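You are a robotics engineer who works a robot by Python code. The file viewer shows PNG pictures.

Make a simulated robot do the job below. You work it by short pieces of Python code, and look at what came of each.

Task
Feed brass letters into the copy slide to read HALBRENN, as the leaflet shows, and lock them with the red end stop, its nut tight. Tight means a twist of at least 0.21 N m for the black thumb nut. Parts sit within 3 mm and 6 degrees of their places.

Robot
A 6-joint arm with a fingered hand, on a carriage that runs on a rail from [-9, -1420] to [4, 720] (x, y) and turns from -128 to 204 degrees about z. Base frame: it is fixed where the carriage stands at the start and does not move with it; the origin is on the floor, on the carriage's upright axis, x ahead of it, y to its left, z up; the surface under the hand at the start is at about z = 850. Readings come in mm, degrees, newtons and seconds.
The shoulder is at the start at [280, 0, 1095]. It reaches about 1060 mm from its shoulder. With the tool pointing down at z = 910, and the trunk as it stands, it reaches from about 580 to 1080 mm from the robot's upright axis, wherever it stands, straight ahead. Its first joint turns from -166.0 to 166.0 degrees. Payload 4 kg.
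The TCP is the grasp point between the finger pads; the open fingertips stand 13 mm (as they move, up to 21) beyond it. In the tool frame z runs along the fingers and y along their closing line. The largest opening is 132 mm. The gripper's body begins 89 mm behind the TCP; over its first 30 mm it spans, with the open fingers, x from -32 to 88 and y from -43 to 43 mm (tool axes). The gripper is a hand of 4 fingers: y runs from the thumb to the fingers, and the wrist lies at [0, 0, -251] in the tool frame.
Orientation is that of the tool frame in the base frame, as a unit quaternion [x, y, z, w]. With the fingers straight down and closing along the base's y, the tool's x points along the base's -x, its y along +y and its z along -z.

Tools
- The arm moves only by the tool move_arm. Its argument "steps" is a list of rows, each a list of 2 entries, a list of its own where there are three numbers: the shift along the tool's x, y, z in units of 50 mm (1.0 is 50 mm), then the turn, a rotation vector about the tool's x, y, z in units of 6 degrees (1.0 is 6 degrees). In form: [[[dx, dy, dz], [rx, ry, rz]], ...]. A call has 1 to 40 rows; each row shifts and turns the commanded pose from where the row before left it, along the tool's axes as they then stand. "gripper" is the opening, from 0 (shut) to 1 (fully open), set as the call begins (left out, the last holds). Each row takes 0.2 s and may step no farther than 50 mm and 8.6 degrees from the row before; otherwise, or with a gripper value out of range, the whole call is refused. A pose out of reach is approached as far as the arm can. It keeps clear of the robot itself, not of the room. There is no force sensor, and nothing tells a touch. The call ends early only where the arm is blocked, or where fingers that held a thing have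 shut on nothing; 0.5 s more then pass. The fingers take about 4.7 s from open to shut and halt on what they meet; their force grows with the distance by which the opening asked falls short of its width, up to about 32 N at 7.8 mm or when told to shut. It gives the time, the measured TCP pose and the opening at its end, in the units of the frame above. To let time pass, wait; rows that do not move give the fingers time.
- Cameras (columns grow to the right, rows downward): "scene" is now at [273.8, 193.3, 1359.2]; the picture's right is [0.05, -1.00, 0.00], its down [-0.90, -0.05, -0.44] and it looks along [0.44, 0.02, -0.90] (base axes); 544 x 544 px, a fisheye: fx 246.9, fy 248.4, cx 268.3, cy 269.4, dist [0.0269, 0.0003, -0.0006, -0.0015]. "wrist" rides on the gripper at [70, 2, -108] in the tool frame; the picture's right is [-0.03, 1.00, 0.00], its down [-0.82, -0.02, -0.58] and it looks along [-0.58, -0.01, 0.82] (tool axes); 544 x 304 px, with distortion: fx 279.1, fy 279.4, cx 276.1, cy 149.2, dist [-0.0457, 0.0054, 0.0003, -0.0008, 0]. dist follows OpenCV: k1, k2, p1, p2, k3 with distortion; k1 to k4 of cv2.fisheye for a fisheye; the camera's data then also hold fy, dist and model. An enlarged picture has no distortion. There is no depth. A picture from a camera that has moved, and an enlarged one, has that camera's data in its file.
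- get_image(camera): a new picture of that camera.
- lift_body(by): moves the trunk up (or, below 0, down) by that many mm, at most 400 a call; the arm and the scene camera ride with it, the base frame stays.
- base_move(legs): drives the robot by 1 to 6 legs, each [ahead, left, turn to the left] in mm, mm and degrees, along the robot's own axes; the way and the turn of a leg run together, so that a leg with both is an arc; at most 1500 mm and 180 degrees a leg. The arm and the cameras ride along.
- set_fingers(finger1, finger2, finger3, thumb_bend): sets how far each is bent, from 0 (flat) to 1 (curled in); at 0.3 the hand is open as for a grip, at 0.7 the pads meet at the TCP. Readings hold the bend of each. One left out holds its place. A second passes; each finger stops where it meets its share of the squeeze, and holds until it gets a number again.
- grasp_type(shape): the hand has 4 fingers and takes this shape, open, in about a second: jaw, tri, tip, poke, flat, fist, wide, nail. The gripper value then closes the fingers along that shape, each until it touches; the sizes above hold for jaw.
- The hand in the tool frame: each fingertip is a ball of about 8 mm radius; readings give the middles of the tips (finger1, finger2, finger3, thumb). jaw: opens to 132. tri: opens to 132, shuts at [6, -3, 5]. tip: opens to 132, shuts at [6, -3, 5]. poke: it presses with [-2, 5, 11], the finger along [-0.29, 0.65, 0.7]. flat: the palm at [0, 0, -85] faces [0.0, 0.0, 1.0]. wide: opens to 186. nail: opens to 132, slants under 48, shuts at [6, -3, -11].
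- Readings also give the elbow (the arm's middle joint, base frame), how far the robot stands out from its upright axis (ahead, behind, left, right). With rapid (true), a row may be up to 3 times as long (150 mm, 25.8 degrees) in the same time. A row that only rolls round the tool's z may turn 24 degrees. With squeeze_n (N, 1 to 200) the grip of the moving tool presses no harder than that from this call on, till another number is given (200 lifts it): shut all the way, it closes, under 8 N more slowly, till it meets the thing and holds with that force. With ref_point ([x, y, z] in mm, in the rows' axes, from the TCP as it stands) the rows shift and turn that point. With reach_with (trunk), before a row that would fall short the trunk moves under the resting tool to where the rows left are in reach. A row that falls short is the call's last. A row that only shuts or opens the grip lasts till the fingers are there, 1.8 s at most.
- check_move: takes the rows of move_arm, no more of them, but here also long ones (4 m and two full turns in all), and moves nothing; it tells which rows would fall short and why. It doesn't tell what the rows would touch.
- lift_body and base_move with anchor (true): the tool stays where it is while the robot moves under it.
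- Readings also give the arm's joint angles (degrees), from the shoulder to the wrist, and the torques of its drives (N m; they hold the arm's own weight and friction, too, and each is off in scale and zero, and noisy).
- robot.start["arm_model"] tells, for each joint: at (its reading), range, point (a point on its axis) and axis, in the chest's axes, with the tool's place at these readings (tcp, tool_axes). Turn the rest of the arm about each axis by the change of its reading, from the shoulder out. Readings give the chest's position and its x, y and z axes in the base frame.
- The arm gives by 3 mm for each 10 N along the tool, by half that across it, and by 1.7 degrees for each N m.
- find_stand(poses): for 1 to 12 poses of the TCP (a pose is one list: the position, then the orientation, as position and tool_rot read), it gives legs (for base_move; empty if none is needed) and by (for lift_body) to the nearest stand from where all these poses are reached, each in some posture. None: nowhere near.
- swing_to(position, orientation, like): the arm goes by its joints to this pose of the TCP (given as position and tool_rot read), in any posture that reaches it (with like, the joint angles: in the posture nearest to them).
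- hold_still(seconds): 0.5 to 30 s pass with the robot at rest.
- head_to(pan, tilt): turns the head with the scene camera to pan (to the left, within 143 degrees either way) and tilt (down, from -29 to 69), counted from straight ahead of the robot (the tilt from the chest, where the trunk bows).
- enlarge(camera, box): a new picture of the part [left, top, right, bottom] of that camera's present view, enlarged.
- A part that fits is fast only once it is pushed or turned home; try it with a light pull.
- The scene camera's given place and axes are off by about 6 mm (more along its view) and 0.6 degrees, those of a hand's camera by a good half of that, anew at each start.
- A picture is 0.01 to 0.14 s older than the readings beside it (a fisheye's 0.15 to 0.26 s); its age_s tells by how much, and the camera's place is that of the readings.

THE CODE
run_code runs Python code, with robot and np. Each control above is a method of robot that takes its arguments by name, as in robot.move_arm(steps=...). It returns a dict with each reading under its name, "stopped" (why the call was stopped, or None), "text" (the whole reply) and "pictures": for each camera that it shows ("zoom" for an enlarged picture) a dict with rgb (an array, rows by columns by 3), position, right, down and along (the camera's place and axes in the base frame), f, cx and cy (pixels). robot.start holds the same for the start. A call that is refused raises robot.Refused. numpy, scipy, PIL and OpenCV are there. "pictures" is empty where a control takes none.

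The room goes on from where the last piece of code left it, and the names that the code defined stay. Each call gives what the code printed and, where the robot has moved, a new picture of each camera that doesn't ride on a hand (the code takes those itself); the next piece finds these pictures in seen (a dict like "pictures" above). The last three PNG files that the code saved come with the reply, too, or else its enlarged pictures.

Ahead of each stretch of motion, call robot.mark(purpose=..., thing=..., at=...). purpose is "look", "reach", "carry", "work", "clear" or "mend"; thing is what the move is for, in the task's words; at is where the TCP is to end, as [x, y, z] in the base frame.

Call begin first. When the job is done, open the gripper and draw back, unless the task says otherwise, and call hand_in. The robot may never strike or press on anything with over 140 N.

Request:
begin()

```text
The code runs in /workdir/runs/start0.
time: 0.0
position: [672.0, -332.6, 1128.8]
tool_rot: [0.0, 1.0, 0.0, 0.001]
opening: 132.1
shape: jaw
bend: [0.3, 0.3, 0.3, 0.3]
fingertips: [[17.5, 74.7, 5.1], [-17.7, 73.6, 5.7], [-17.3, -73.5, 4.5], [17.2, -73.7, 4.5]]
joint angles: [40.2, 15.5, 0.0, 98.0, 0.0, 66.5, -130.2]
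joint torques: [-0.81, -19.95, -0.33, -7.7, 0.01, -0.09, 0.1]
elbow: [396.8, -95.5, 1492.2]
trunk travel left (down, up): [-410.0, 218.0]
robot x, y, heading: [0.1, 1.5, 0.2]
stands out: [730.0, 300.0, 951.0, 1651.0]
chest position: [278.7, 0.3, 1094.2]
chest axes: [[1.0, 0.0, 0.0], [0.0, 1.0, 0.0], [0.0, 0.0, 1.0]]
head pan, tilt: [3.0, 64.1]
at 0 s; pictures: scene
```

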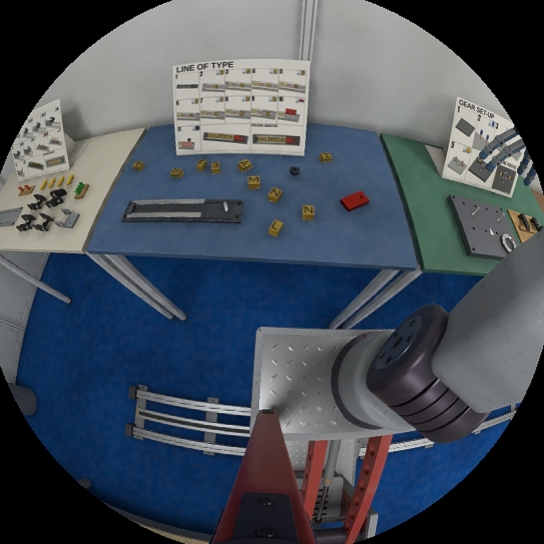

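```python
from PIL import Image
import json
def save(p,name,scale=1):
    im=Image.fromarray(p['rgb'] if isinstance(p,dict) else p)
    if scale!=1: im=im.resize((int(im.width*scale),int(im.height*scale)),Image.LANCZOS)
    im.save(name)
print({k:v for k,v in robot.start.items() if k not in('pictures','text')})
r=robot.enlarge(camera='scene',box=[165,45,320,165]); z1=r['pictures']['zoom']; print(r['text']); print(z1['rgb'].shape,{k:v for k,v in z1.items() if k!='rgb'})
save(z1,'a.png',2)
r=robot.enlarge(camera='scene',box=[110,135,260,250]); z2=r['pictures']['zoom'];save(z2,'b.png',2)
r=robot.enlarge(camera='scene',box=[230,135,380,250]); z3=r['pictures']['zoom'];save(z3,'c.png',2)
```

```text
{'stopped': None, 'time': 0.0, 'position': [672.0, -332.6, 1128.8], 'tool_rot': [0.0, 1.0, 0.0, 0.001], 'opening': 132.1, 'shape': 'jaw', 'bend': [0.3, 0.3, 0.3, 0.3], 'fingertips': [[17.5, 74.7, 5.1], [-17.7, 73.6, 5.7], [-17.3, -73.5, 4.5], [17.2, -73.7, 4.5]], 'joint angles': [40.2, 15.5, 0.0, 98.0, 0.0, 66.5, -130.2], 'joint torques': [-0.81, -19.95, -0.33, -7.7, 0.01, -0.09, 0.1], 'elbow': [396.8, -95.5, 1492.2], 'trunk travel left (down, up)': [-410.0, 218.0], 'robot x, y, heading': [0.1, 1.5, 0.2], 'stands out': [730.0, 300.0, 951.0, 1651.0], 'chest position': [278.7, 0.3, 1094.2], 'chest axes': [[1.0, 0.0, 0.0], [0.0, 1.0, 0.0], [0.0, 0.0, 1.0]], 'head pan, tilt': [3.0, 64.1], 'arm_model': {'at': [40.2, 15.53, 0.0, 97.99, -0.01, 66.47, -130.2], 'range': [[-164.0, 164.0], [-84.0, 118.0], [0.0, 0.0], [2.0, 147.0], [-164.0, 164.0], [-115.0, 115.0], [-172.0, 172.0]], 'point': [[0.0, 0.0, -162.5], [0.0, 0.0, 0.0], [26.0, -22.0, 122.6], [116.2, -98.2, 397.8], [212.7, -179.7, 386.5], [391.7, -331.0, 284.4], [391.7, -331.0, 214.4]], 'axis': [[0.0, 0.0, -1.0], [0.6455, 0.7638, 0.0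], [0.0, 0.0, 0.0], [0.6455, 0.7638, 0.0], [0.7003, -0.5918, -0.3992], [0.6455, 0.7638, -0.0001], [0.0, -0.0002, -1.0]], 'slides': [False, False, False, False, False, False, False], 'tcp': [391.7, -331.1, 33.1], 'tool_axes': [[-1.0, 0.0, 0.0], [0.0, 1.0, -0.0002], [0.0, -0.0002, -1.0]]}}
2.43 times; it has an f, cx and cy of its own
(544, 544, 3) {'position': array([ 273.8,  193.3, 1359.2]), 'right': array([ 0.0516, -0.9987,  0.    ]), 'down': array([-0.8986, -0.0464, -0.4362]), 'along': array([ 0.4356,  0.0225, -0.8998]), 'f': 601.2, 'cx': 370.1, 'cy': 805.9, 'age_s': 0.251}
at 0 s; pictures: a.png, b.png, c.png
```

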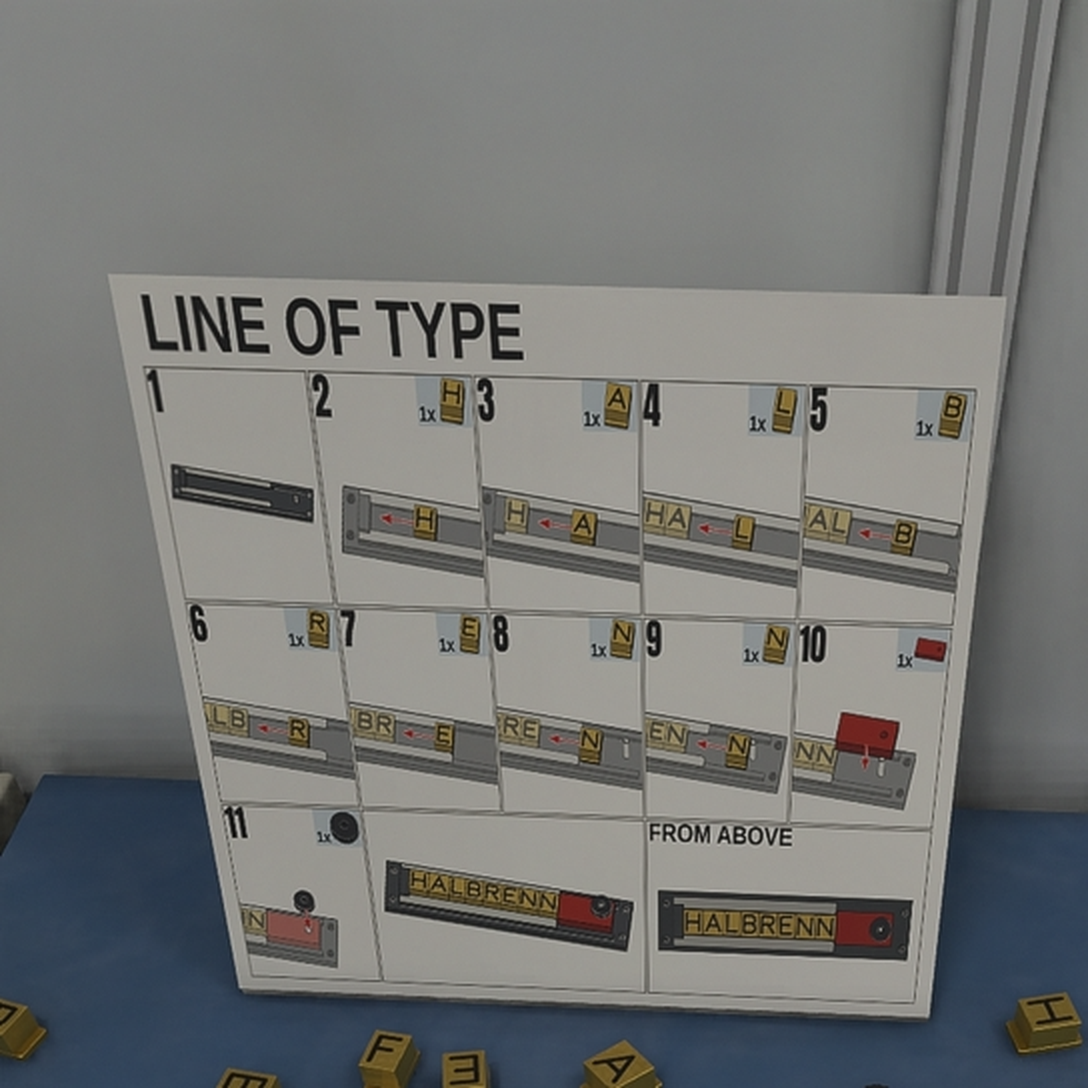

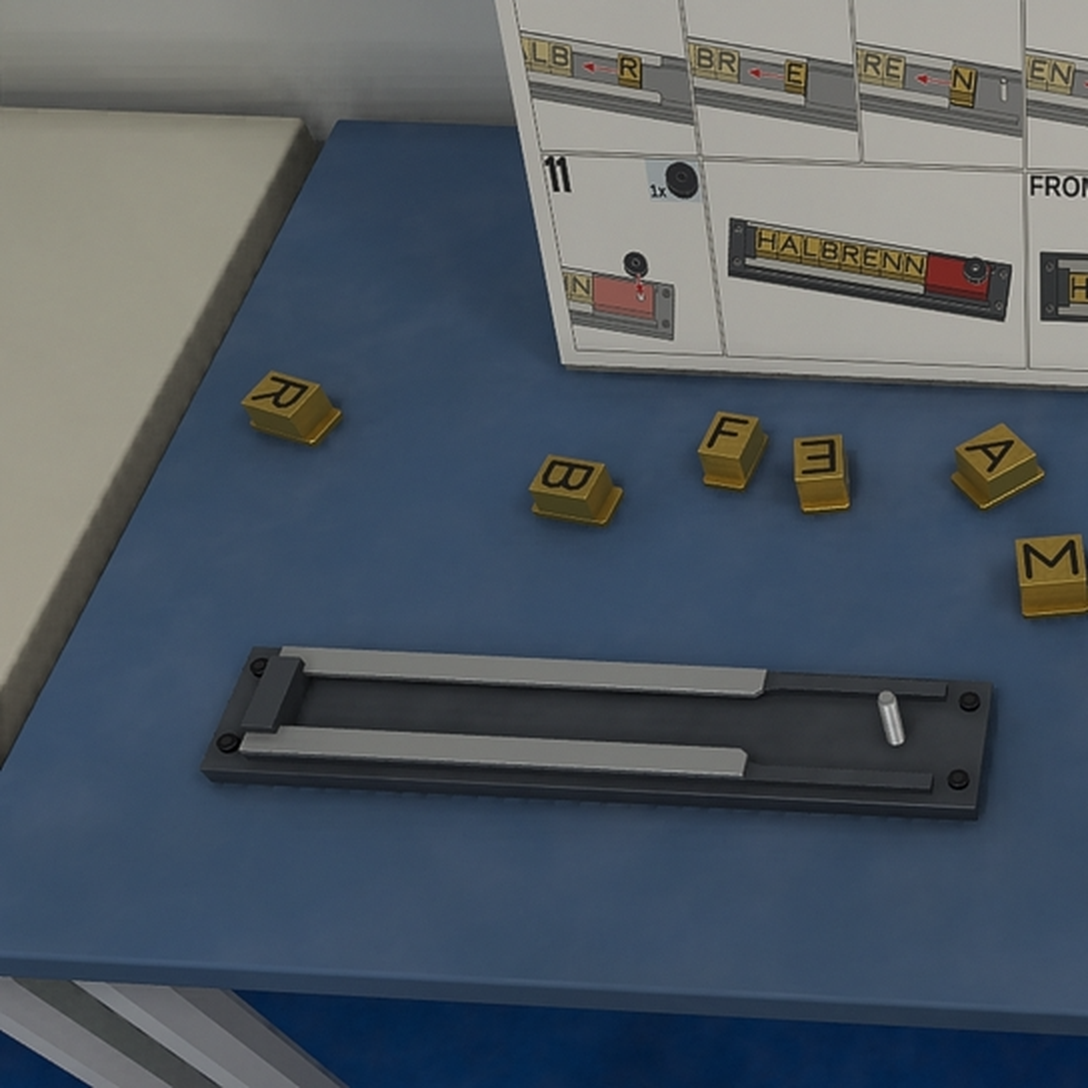

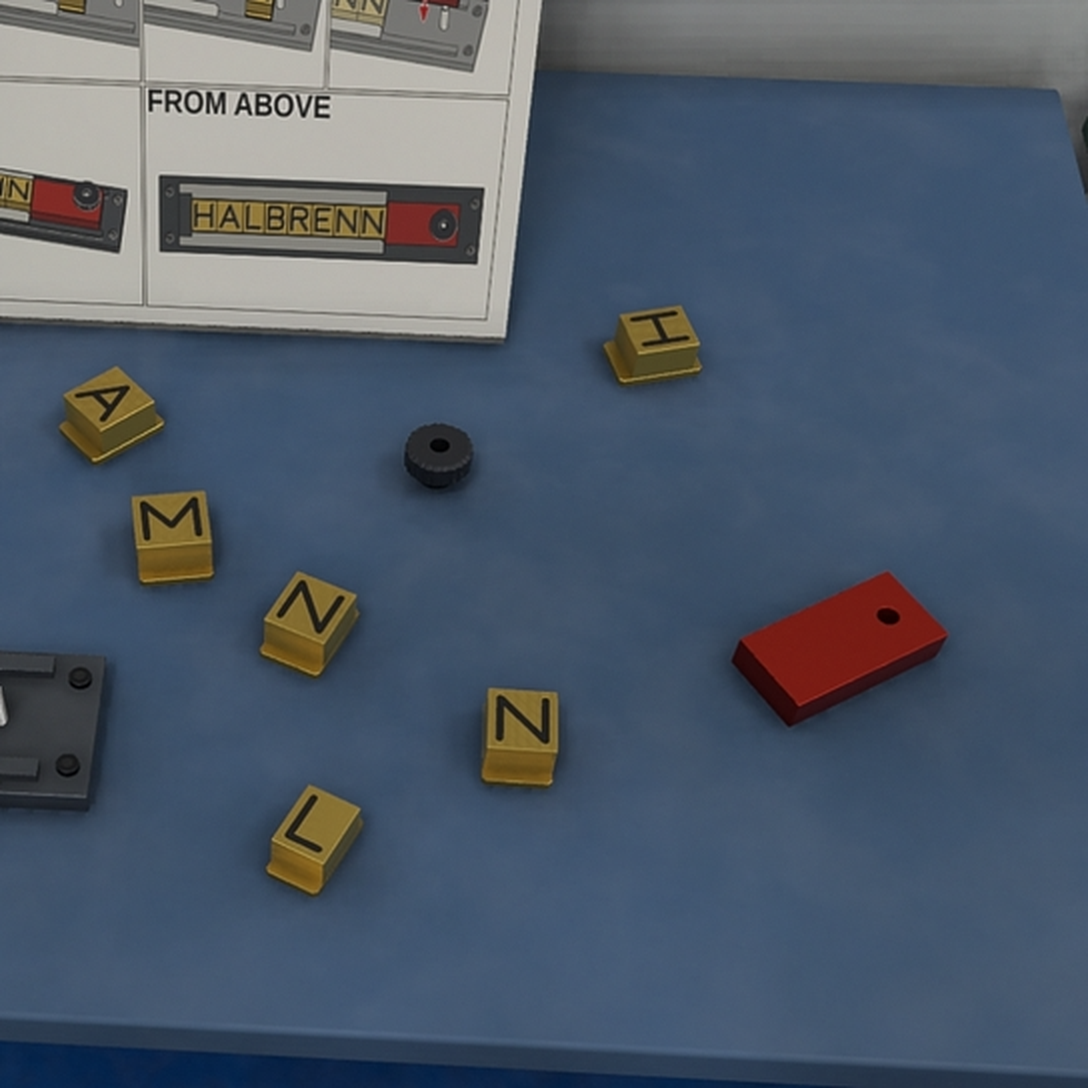

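```python
def zoom(box,name=None,scale=2,cam='scene'):
    r=robot.enlarge(camera=cam,box=[int(b) for b in box]); z=r['pictures']['zoom']
    if name: save(z,name,scale)
    return z
za=zoom([170,75,240,130],'a.png');print(za['f'])
zb=zoom([245,85,310,135],'b.png')
zc=zoom([245,115,310,160],'c.png');print(zc['f'])
```

```text
1316.9
1802.7
at 0 s; pictures: a.png, b.png, c.png
```

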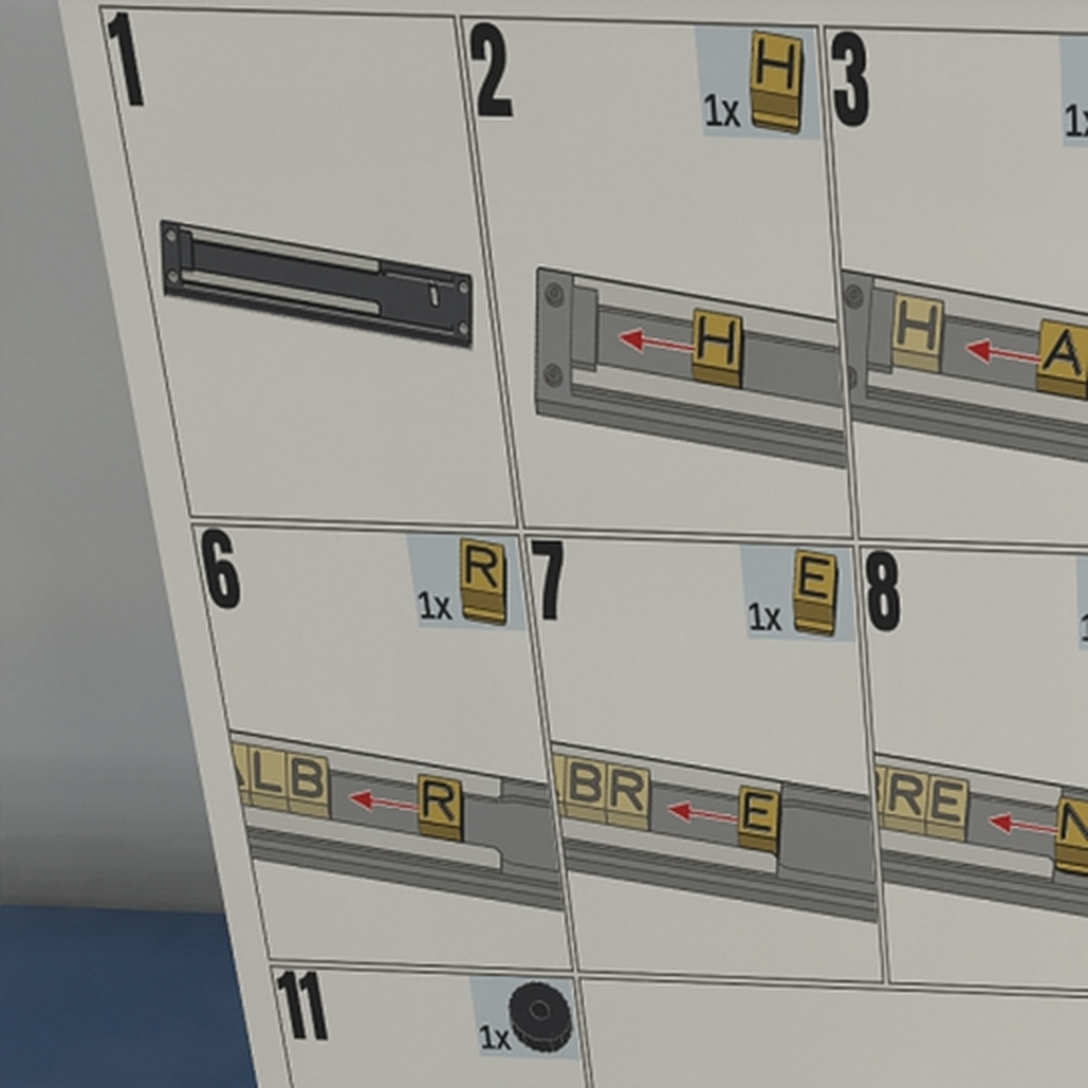

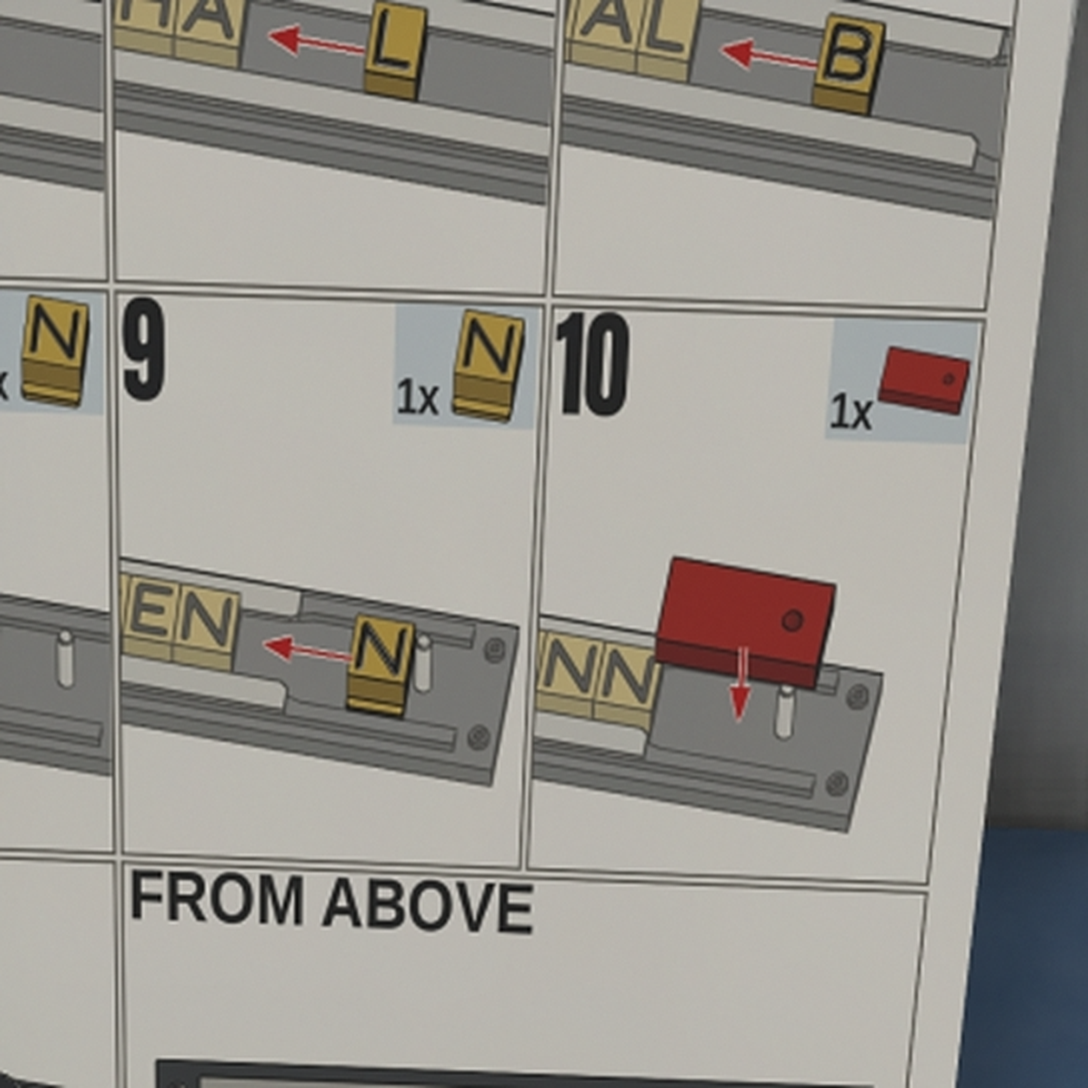

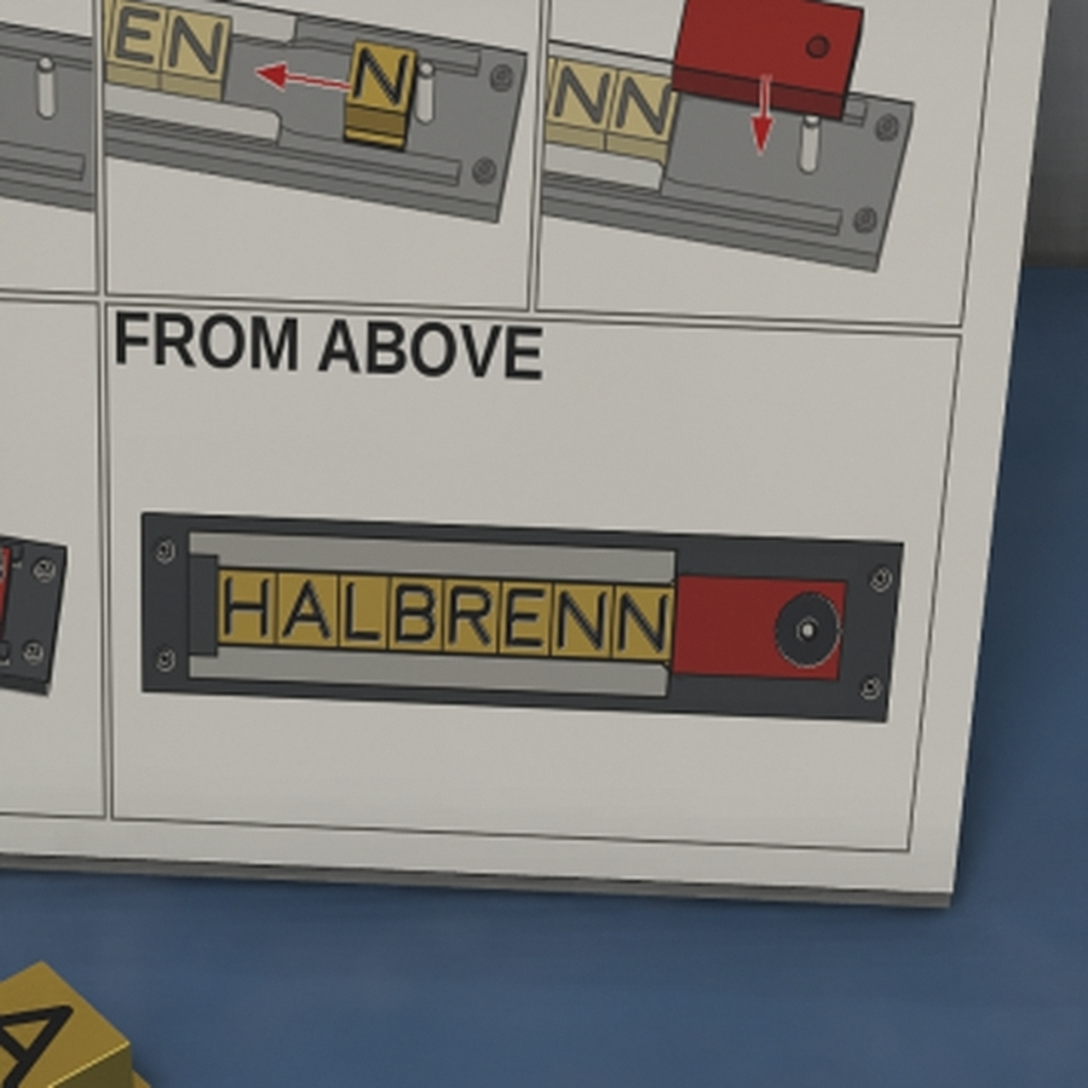

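```python
s1=zoom([118,190,162,234],'a.png');print(s1['f'])
s2=zoom([190,188,250,232],'b.png');print(s2['f'])
s3=zoom([172,120,255,160],'c.png');print(s3['f'])
```

```text
2029.4
2029.4
1333.4
at 0 s; pictures: a.png, b.png, c.png
```

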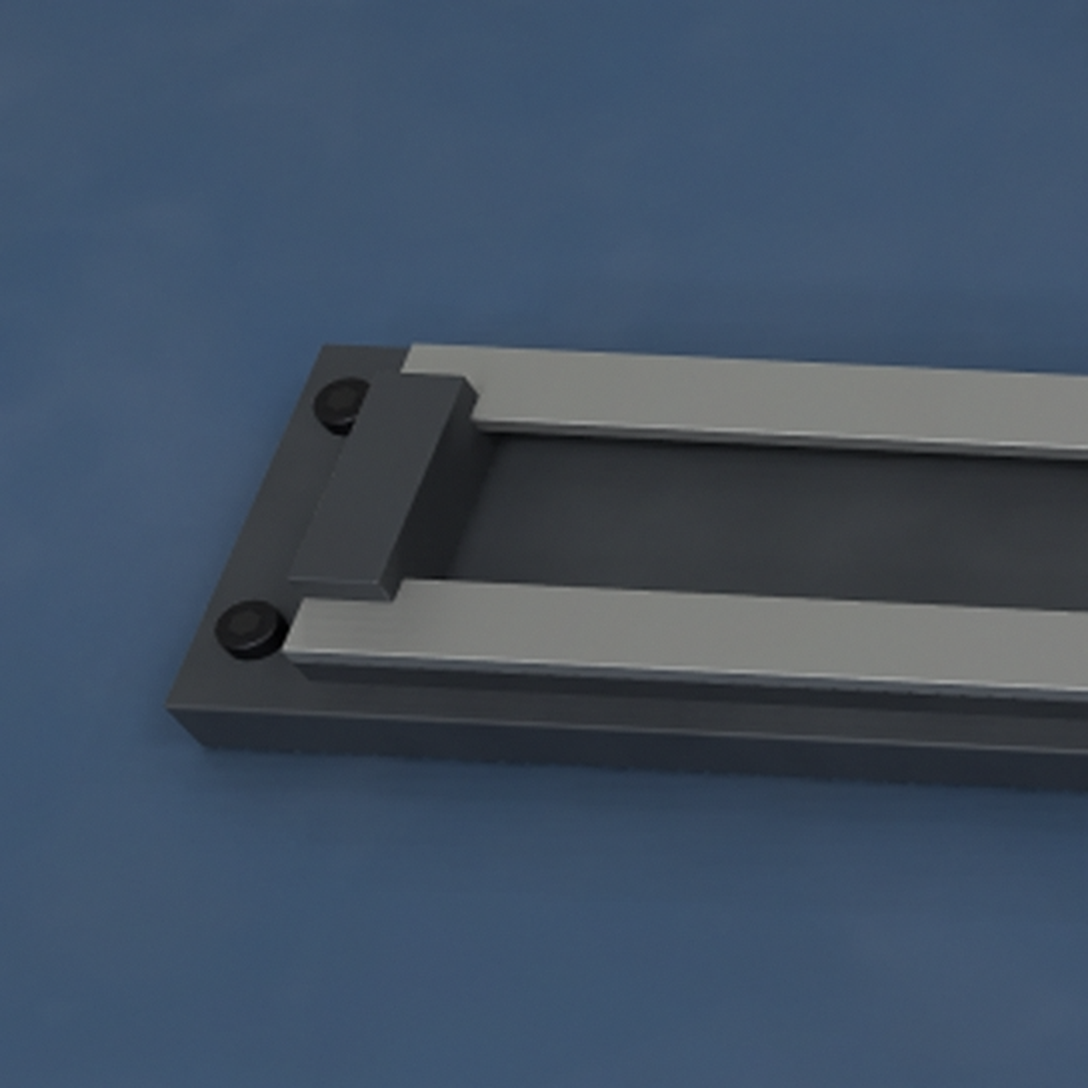

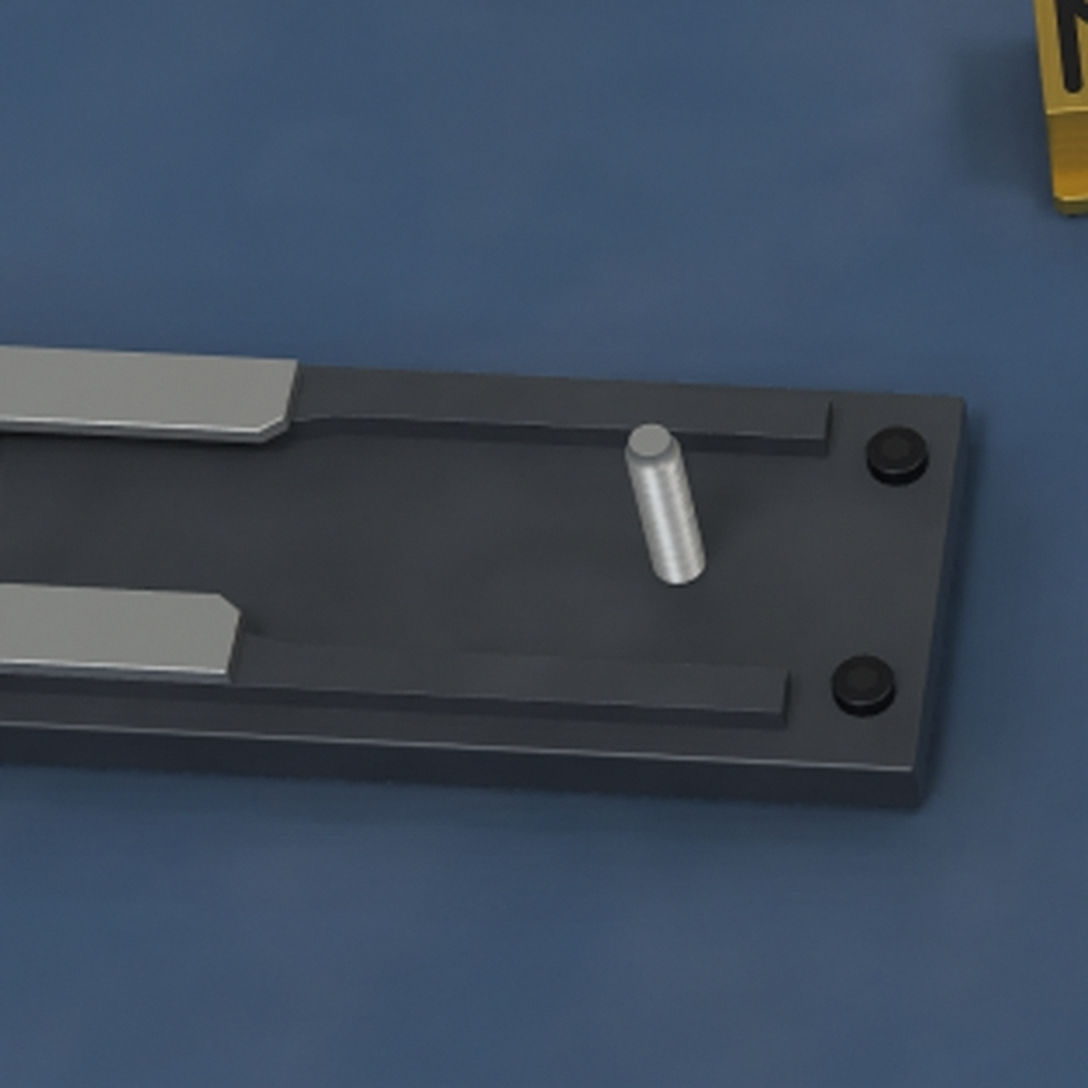

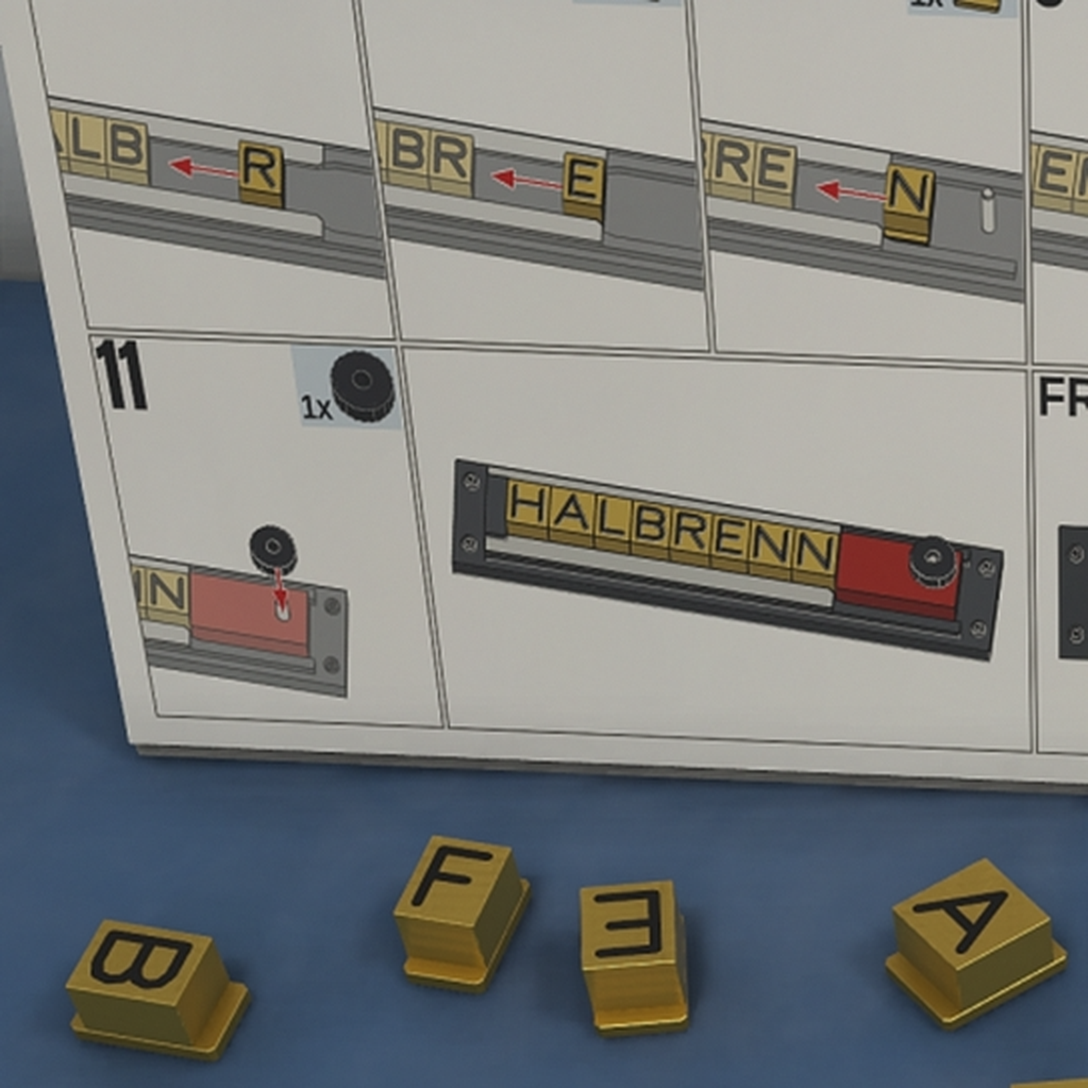

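```python
import cv2
from scipy.spatial.transform import Rotation as Rot
def ray(p,u,v):
    d=np.array(p['along'])+np.array(p['right'])*(u-p['cx'])/p['f']+np.array(p['down'])*(v-p['cy'])/p.get('fy',p['f'])
    return np.array(p['position'],float),d/np.linalg.norm(d)
def hit(p,u,v,z,s=2):
    o,d=ray(p,(u+.5)/s-.5,(v+.5)/s-.5); return o+d*(z-o[2])/d[2]
def proj(p,X):
    X=np.asarray(X,float)-np.array(p['position'])
    x=X@np.array(p['right']);y=X@np.array(p['down']);z=X@np.array(p['along'])
    return np.stack([p['cx']+p['f']*x/z,p['cy']+p.get('fy',p['f'])*y/z],-1)
np.set_printoptions(precision=1,suppress=True,linewidth=160)
print('slide bottom',hit(s1,205,745,850),hit(s2,918,808,850))
for z in(858,860,862): print(z,hit(s1,167,708,z),hit(s2,912,767,z),hit(s1,323,345,z),hit(s2,964,398,z))
print('stud',hit(s2,680,565,860),[hit(s2,651,440,z) for z in (880,885,890)])
for n,(p,u,v) in dict(R=(z2,280,392),B=(z2,568,475),F=(z2,728,435),E=(z2,818,457),A=(z2,995,452),M=(z3,172,519),N1=(z3,310,605),N2=(z3,521,719),L=(z3,316,821),H=(z3,658,328),nut=(z3,439,446),stop=(z3,840,638)).items():
    print(n,hit(p,u,v,868))
print('leaf',hit(z1,240,992,850),hit(z1,930,1019,850), 'table edge',hit(z2,0,958,850),hit(z3,1080,1070,850),hit(z2,338,121,850),hit(z3,1057,90,850))
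for z in (1000,1050,1100): print(hit(z1,108,275,z),hit(z1,1006,297,z))
t1=zoom([280,145,340,185],'a.png');t2=zoom([335,180,375,220],'b.png');t3=zoom([262,185,322,240],'c.png')
print({k:v for k,v in robot.start['pictures']['scene'].items() if k!='rgb'})
```

```text
slide bottom [648.6 636.8 850. ] [645.  283.9 850. ]
858 [649.3 638.1 858. ] [646.7 284.2 858. ] [722.6 638.3 858. ] [719.  283.3 858. ]
860 [647.8 636.3 860. ] [645.2 283.8 860. ] [720.8 636.6 860. ] [717.3 282.9 860. ]
862 [646.3 634.5 862. ] [643.7 283.4 862. ] [719.  634.8 862. ] [715.5 282.5 862. ]
stud [681.7 323.7 860. ] [array([688.9, 325.9, 880. ]), array([684.5, 324.5, 885. ]), array([680.2, 323.1, 890. ])]
R [886.6 673.2 868. ]
B [833.7 508.3 868. ]
F [866.6 432.9 868. ]
E [853.1 384.3 868. ]
A [861.3 294.7 868. ]
M [788.5 260.1 868. ]
N1 [742.4 198.3 868. ]
N2 [686.3 111.  868. ]
L [632.  191.7 868. ]
H [921.8  41.8 868. ]
nut [838.9 144.3 868. ]
stop [735.8 -22.3 868. ]
leaf [936.1 542.2 850. ] [933.7 110.1 850. ] table edge [551.8 696.  850. ] [547.2 -96.  850. ] [1154.   734.4  850. ] [1146.1 -190.2  850. ]
[1493.4  712.7 1000. ] [1489.1   68.3 1000. ]
[1323.6  640.4 1050. ] [1319.9   85.7 1050. ]
[1153.8  568.1 1100. ] [1150.8  103.1 1100. ]
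{'position': array([ 273.8,  193.3, 1359.2]), 'right': array([ 0.1, -1. ,  0. ]), 'down': array([-0.9, -0. , -0.4]), 'along': array([ 0.4,  0. , -0.9]), 'f': 246.9, 'cx': 268.3, 'cy': 269.4, 'fy': 248.4, 'dist': array([ 0.,  0., -0., -0.]), 'model': 'fisheye', 'age_s': 0.251}
at 0 s; pictures: a.png, b.png, c.png
```

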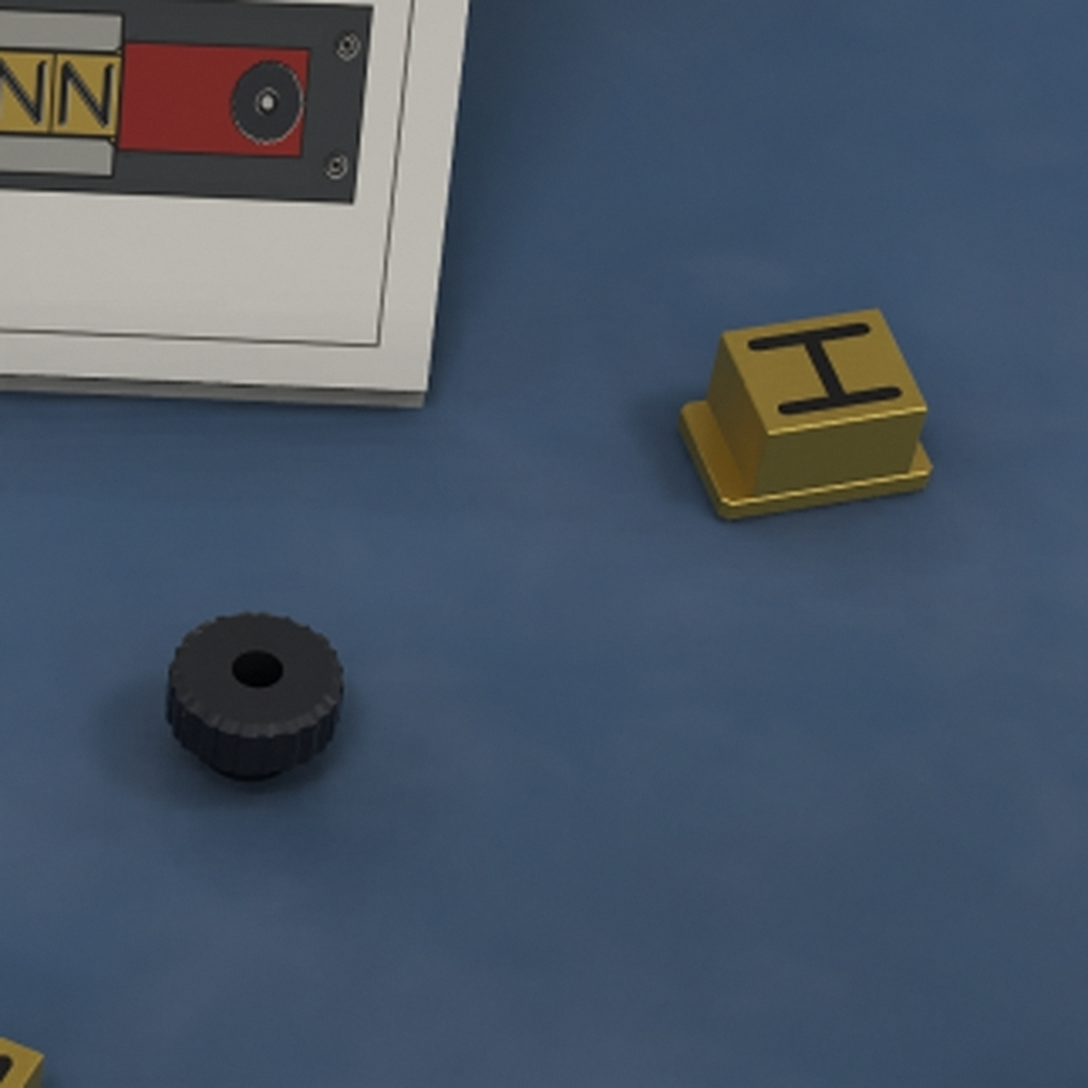

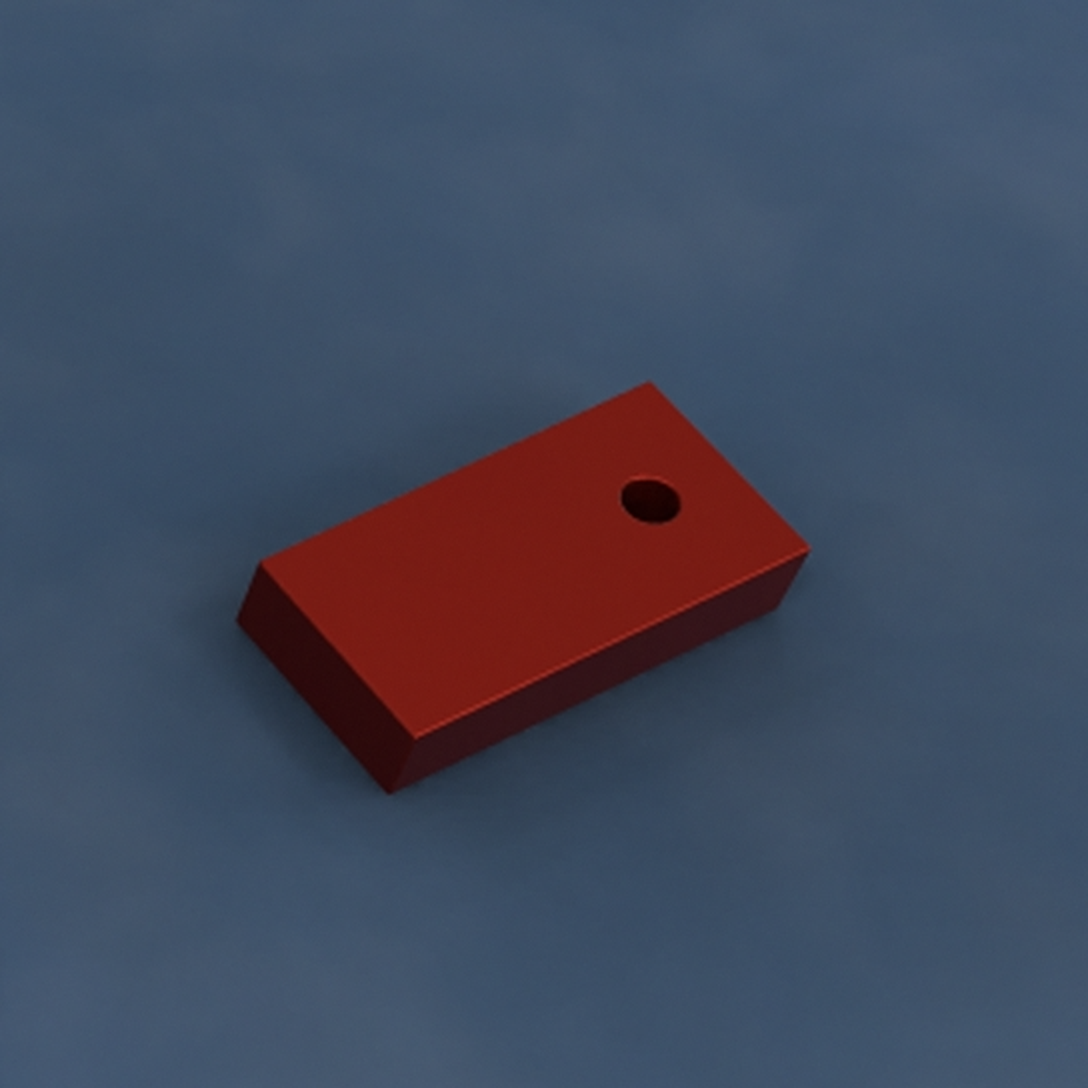

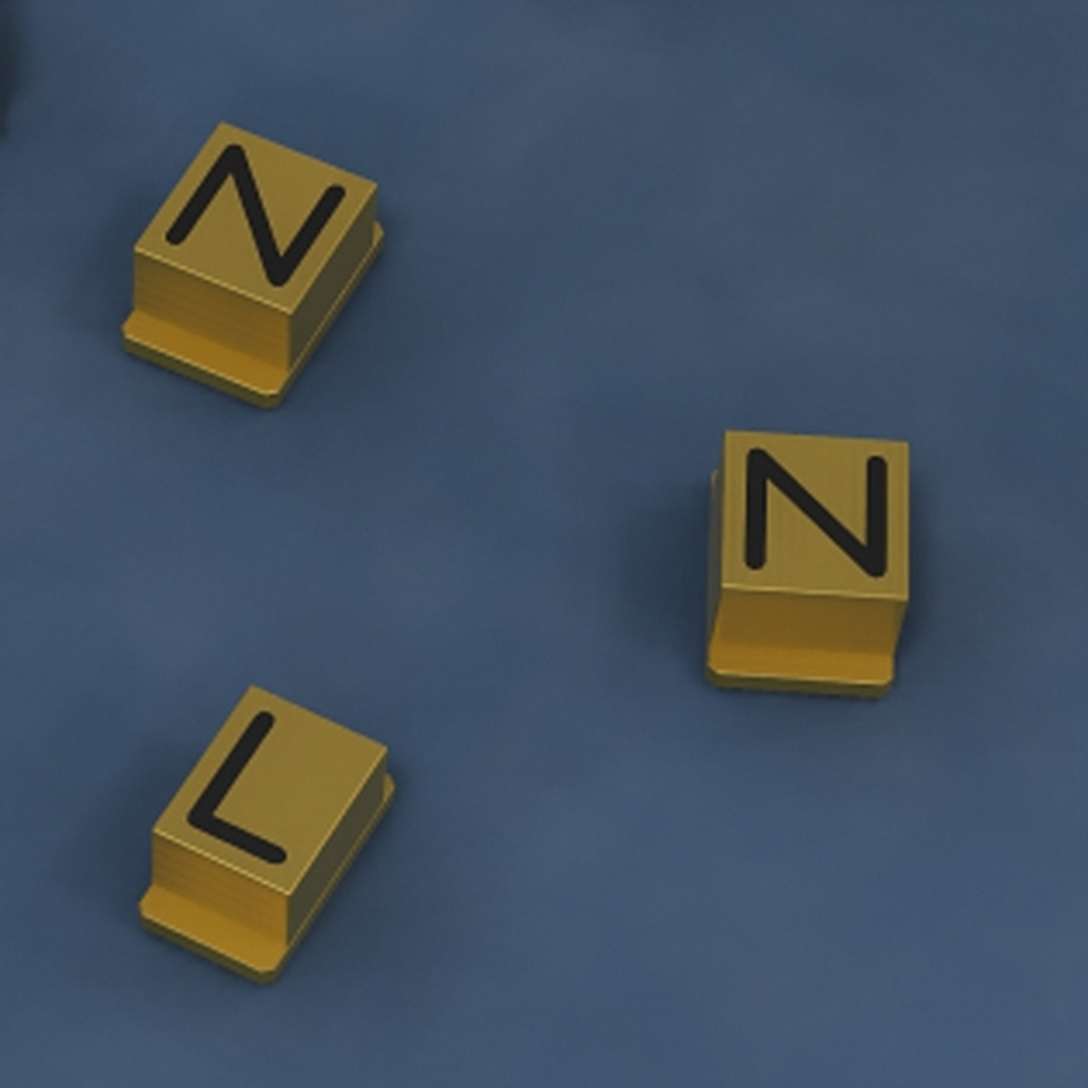

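```python
np.set_printoptions(precision=2,suppress=True,linewidth=160)
def quad(p,pts,z,s=2):
    P=np.array([hit(p,u,v,z,s) for u,v in pts]) # TL,TR,BR,BL of glyph
    up=(P[0]+P[1]-P[2]-P[3])/2; rt=(P[1]+P[2]-P[0]-P[3])/2
    a1=np.degrees(np.arctan2(up[1],up[0]));a2=np.degrees(np.arctan2(rt[0],-rt[1]))
    return P.mean(0),round(np.linalg.norm(up),1),round(np.linalg.norm(rt),1),round(a1,1),round(a2,1)
for z in (870,872,874):
    print('N2',quad(t3,[(726,431),(909,442),(907,599),(721,586)],z))
print('N2 flange',hit(t3,713,688,850),hit(t3,884,698,850),hit(t3,713,675,853),hit(t3,712,475,853))
print('N1',quad(t3,[(222,122),(377,183),(290,311),(135,248)],872))
print('L',quad(t3,[(252,685),(387,747),(290,893),(154,829)],872), hit(t3,270,985,850),hit(t3,394,795,850),hit(t3,141,920,850))
print('H',quad(t1,[(878,309),(927,408),(769,433),(723,332)],872),hit(t1,724,521,850),hit(t1,927,488,850),hit(t1,683,406,853))
print('B',quad(s3,[(211,932),(178,1000),(66,988),(105,920)],872))
print('E',quad(s3,[(679,961),(582,967),(580,887),(673,881)],872))
print('A',quad(s3,[(987,858),(1052,918),(957,968),(892,906)],872))
print('R',quad(z2,[(318,381),(292,414),(241,402),(271,371)],872))
for z in (862,864): print('stop',quad(t2,[(650,381),(810,547),(416,738),(260,563)],z),hit(t2,416,738,z),hit(t2,651,499,z),np.linalg.norm(hit(t2,621,497,z)-hit(t2,681,501,z)))
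print(hit(t2,389,795,850))
for z in (864,866,868): print('nut',hit(t1,257,668,z),np.linalg.norm(hit(t1,168,668,z)-hit(t1,344,676,z)),np.linalg.norm(hit(t1,232,668,z)-hit(t1,283,670,z)))
print(hit(t1,250,782,850))
print('lips',[hit(s2,u,v,866) for u,v in[(298,360),(287,417),(264,431),(219,594),(240,611),(229,672)]])
print('bay',[hit(s2,u,v,862) for u,v in[(830,402),(826,438),(788,670),(783,712),(350,416),(300,645)]])
print('head',hit(s1,403,579,866),hit(s1,473,418,866))
```

```text
N2 (array([684.26, 110.68, 870.  ]), np.float64(30.0), np.float64(28.0), np.float64(-2.3), np.float64(-1.8))
N2 (array([682.58, 111.02, 872.  ]), np.float64(29.9), np.float64(27.9), np.float64(-2.3), np.float64(-1.8))
N2 (array([680.9 , 111.36, 874.  ]), np.float64(29.8), np.float64(27.8), np.float64(-2.3), np.float64(-1.8))
N2 flange [666.13 123.9  850.  ] [665.59  97.55 850.  ] [666.29 124.28 853.  ] [705.41 124.03 853.  ]
N1 (array([737.58, 197.95, 872.  ]), np.float64(29.9), np.float64(27.5), np.float64(-25.2), np.float64(-24.9))
L (array([627.88, 191.55, 872.  ]), np.float64(29.6), np.float64(22.6), np.float64(-26.6), np.float64(-26.7)) [608.18 190.3  850.  ] [643.48 172.68 850.  ] [618.74 210.05 850.  ]
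H (array([915.43,  42.2 , 872.  ]), np.float64(29.7), np.float64(27.1), np.float64(-74.7), np.float64(-75.1)) [902.46  56.31 850.  ] [913.19  18.29 850.  ] [929.21  63.24 853.  ]
B (array([828.41, 505.85, 872.  ]), np.float64(29.2), np.float64(25.2), np.float64(-95.6), np.float64(-98.1))
E (array([848.04, 382.17, 872.  ]), np.float64(29.8), np.float64(24.6), np.float64(-169.3), np.float64(-171.9))
A (array([856.88, 293.44, 872.  ]), np.float64(30.1), np.float64(28.9), np.float64(-49.8), np.float64(-48.7))
R (array([881.75, 669.02, 872.  ]), np.float64(29.0), np.float64(25.6), np.float64(-103.8), np.float64(-105.1))
stop (array([742.25, -26.93, 862.  ]), np.float64(78.9), np.float64(40.3), np.float64(-57.7), np.float64(-58.3)) [704.07  -4.2  862.  ] [754.99 -46.75 862.  ] 9.521726402225834
stop (array([740.37, -26.05, 864.  ]), np.float64(78.6), np.float64(40.1), np.float64(-57.7), np.float64(-58.3)) [702.34  -3.41 864.  ] [753.05 -45.79 864.  ] 9.483425008813818
[702.76  -3.57 850.  ]
nut [843.92 143.64 864.  ] 30.793488576427954 8.926406323558936
nut [841.62 143.85 866.  ] 30.669120690416545 8.890354601735229
nut [839.32 144.05 868.  ] 30.5447528044051 8.854302879911465
[831.69 143.43 850.  ]
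lips [array([714.21, 387.46, 866.  ]), array([702.64, 387.23, 866.  ]), array([699.66, 390.34, 866.  ]), array([667.56, 391.72, 866.  ]), array([664.49, 387.94, 866.  ]), array([652.94, 387.59, 866.  ])]
bay [array([713.57, 303.61, 862.  ]), array([706.27, 303.43, 862.  ]), array([660.79, 304.16, 862.  ]), array([652.87, 304.  , 862.  ]), array([706.83, 378.92, 862.  ]), array([661.67, 379.23, 862.  ])]
head [669.58 603.28 866.  ] [701.82 602.64 866.  ]
at 0 s; pictures: none, as the robot has not moved
```

```python
t4=zoom([125,150,190,185]);t5=zoom([190,150,265,195]);t6=zoom([150,190,200,230])
def Rpsi(psi):
    c,s=np.cos(np.radians(psi)),np.sin(np.radians(psi))
    return np.array([[c,s,0],[s,-c,0],[0,0,-1.]])
def q(psi): return Rot.from_matrix(Rpsi(psi)).as_quat().tolist()
poses=[[932,46,880]+q(195),[866,673,880]+q(-14),[866,673,940]+q(-14),[845,400,880]+q(279.5),[620,175,880]+q(63),[684,580,890]+q(90),[740,-26,870]+q(122)]
print(robot.find_stand(poses=poses)['text'])
robot.mark(purpose='reach',thing='brass letter H',at=[932,46,880])
r=robot.base_move(legs=[[0,200,0]]);print(r['text'])
r=robot.grasp_type(shape='tip');print(r['text'])
w=robot.get_image(camera='wrist');print(w['text']);w0=w['pictures']['wrist'];save(w0,'a.png',2)
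print({k:v for k,v in w0.items() if k!='rgb'})
```

```text
legs: [[2.2, 370.0, 0.0]]
by: -100.0
time: 1.7
position: [674.6, -131.2, 1128.1]
tool_rot: [-0.002, 1.0, 0.0, 0.001]
opening: 132.1
shape: jaw
bend: [0.3, 0.3, 0.3, 0.3]
fingertips: [[17.5, 74.7, 5.1], [-17.7, 73.6, 5.7], [-17.3, -73.5, 4.5], [17.2, -73.7, 4.5]]
joint angles: [40.2, 15.5, 0.0, 98.0, 0.0, 66.5, -130.2]
joint torques: [-0.6, -19.11, -0.13, -7.88, 0.06, 0.01, 0.09]
elbow: [396.5, 99.9, 1491.6]
trunk travel left (down, up): [-410.0, 218.0]
robot x, y, heading: [3.2, 197.2, 0.2]
stands out: [730.0, 300.0, 754.0, 1848.0]
chest position: [281.0, 197.9, 1094.0]
chest axes: [[1.0, 0.0026, 0.0], [-0.0026, 1.0, 0.0], [0.0, 0.0, 1.0]]
head pan, tilt: [3.0, 64.1]
time: 2.6
position: [674.0, -131.9, 1127.1]
tool_rot: [-0.002, 1.0, 0.0, 0.001]
opening: 132.1
shape: tip
bend: [0.3, 0.3, 0.3, 0.3]
fingertips: [[17.5, 74.7, 5.1], [-17.7, 73.6, 5.7], [-17.3, -73.5, 4.5], [17.2, -73.7, 4.5]]
joint angles: [40.2, 15.5, 0.0, 98.0, 0.0, 66.5, -130.2]
joint torques: [-1.21, -19.58, -0.42, -7.72, 0.01, -0.05, 0.2]
elbow: [399.0, 99.5, 1494.1]
trunk travel left (down, up): [-410.0, 218.0]
robot x, y, heading: [0.2, 199.0, 0.1]
stands out: [730.0, 300.0, 753.0, 1849.0]
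chest position: [281.7, 198.4, 1095.4]
chest axes: [[1.0, 0.0026, 0.0], [-0.0026, 1.0, 0.0], [0.0, 0.0, 1.0]]
head pan, tilt: [3.0, 64.1]
taken
{'position': array([ 604.1, -129.1, 1235.7]), 'right': array([0.02, 1.  , 0.  ]), 'down': array([ 0.82, -0.02,  0.58]), 'along': array([ 0.58, -0.01, -0.82]), 'f': 279.1, 'cx': 276.1, 'cy': 149.2, 'fy': 279.4, 'dist': array([-0.05,  0.01,  0.  , -0.  ,  0.  ]), 'model': 'radial', 'age_s': 0.089}
at 3 s; pictures: scene, a.png
```

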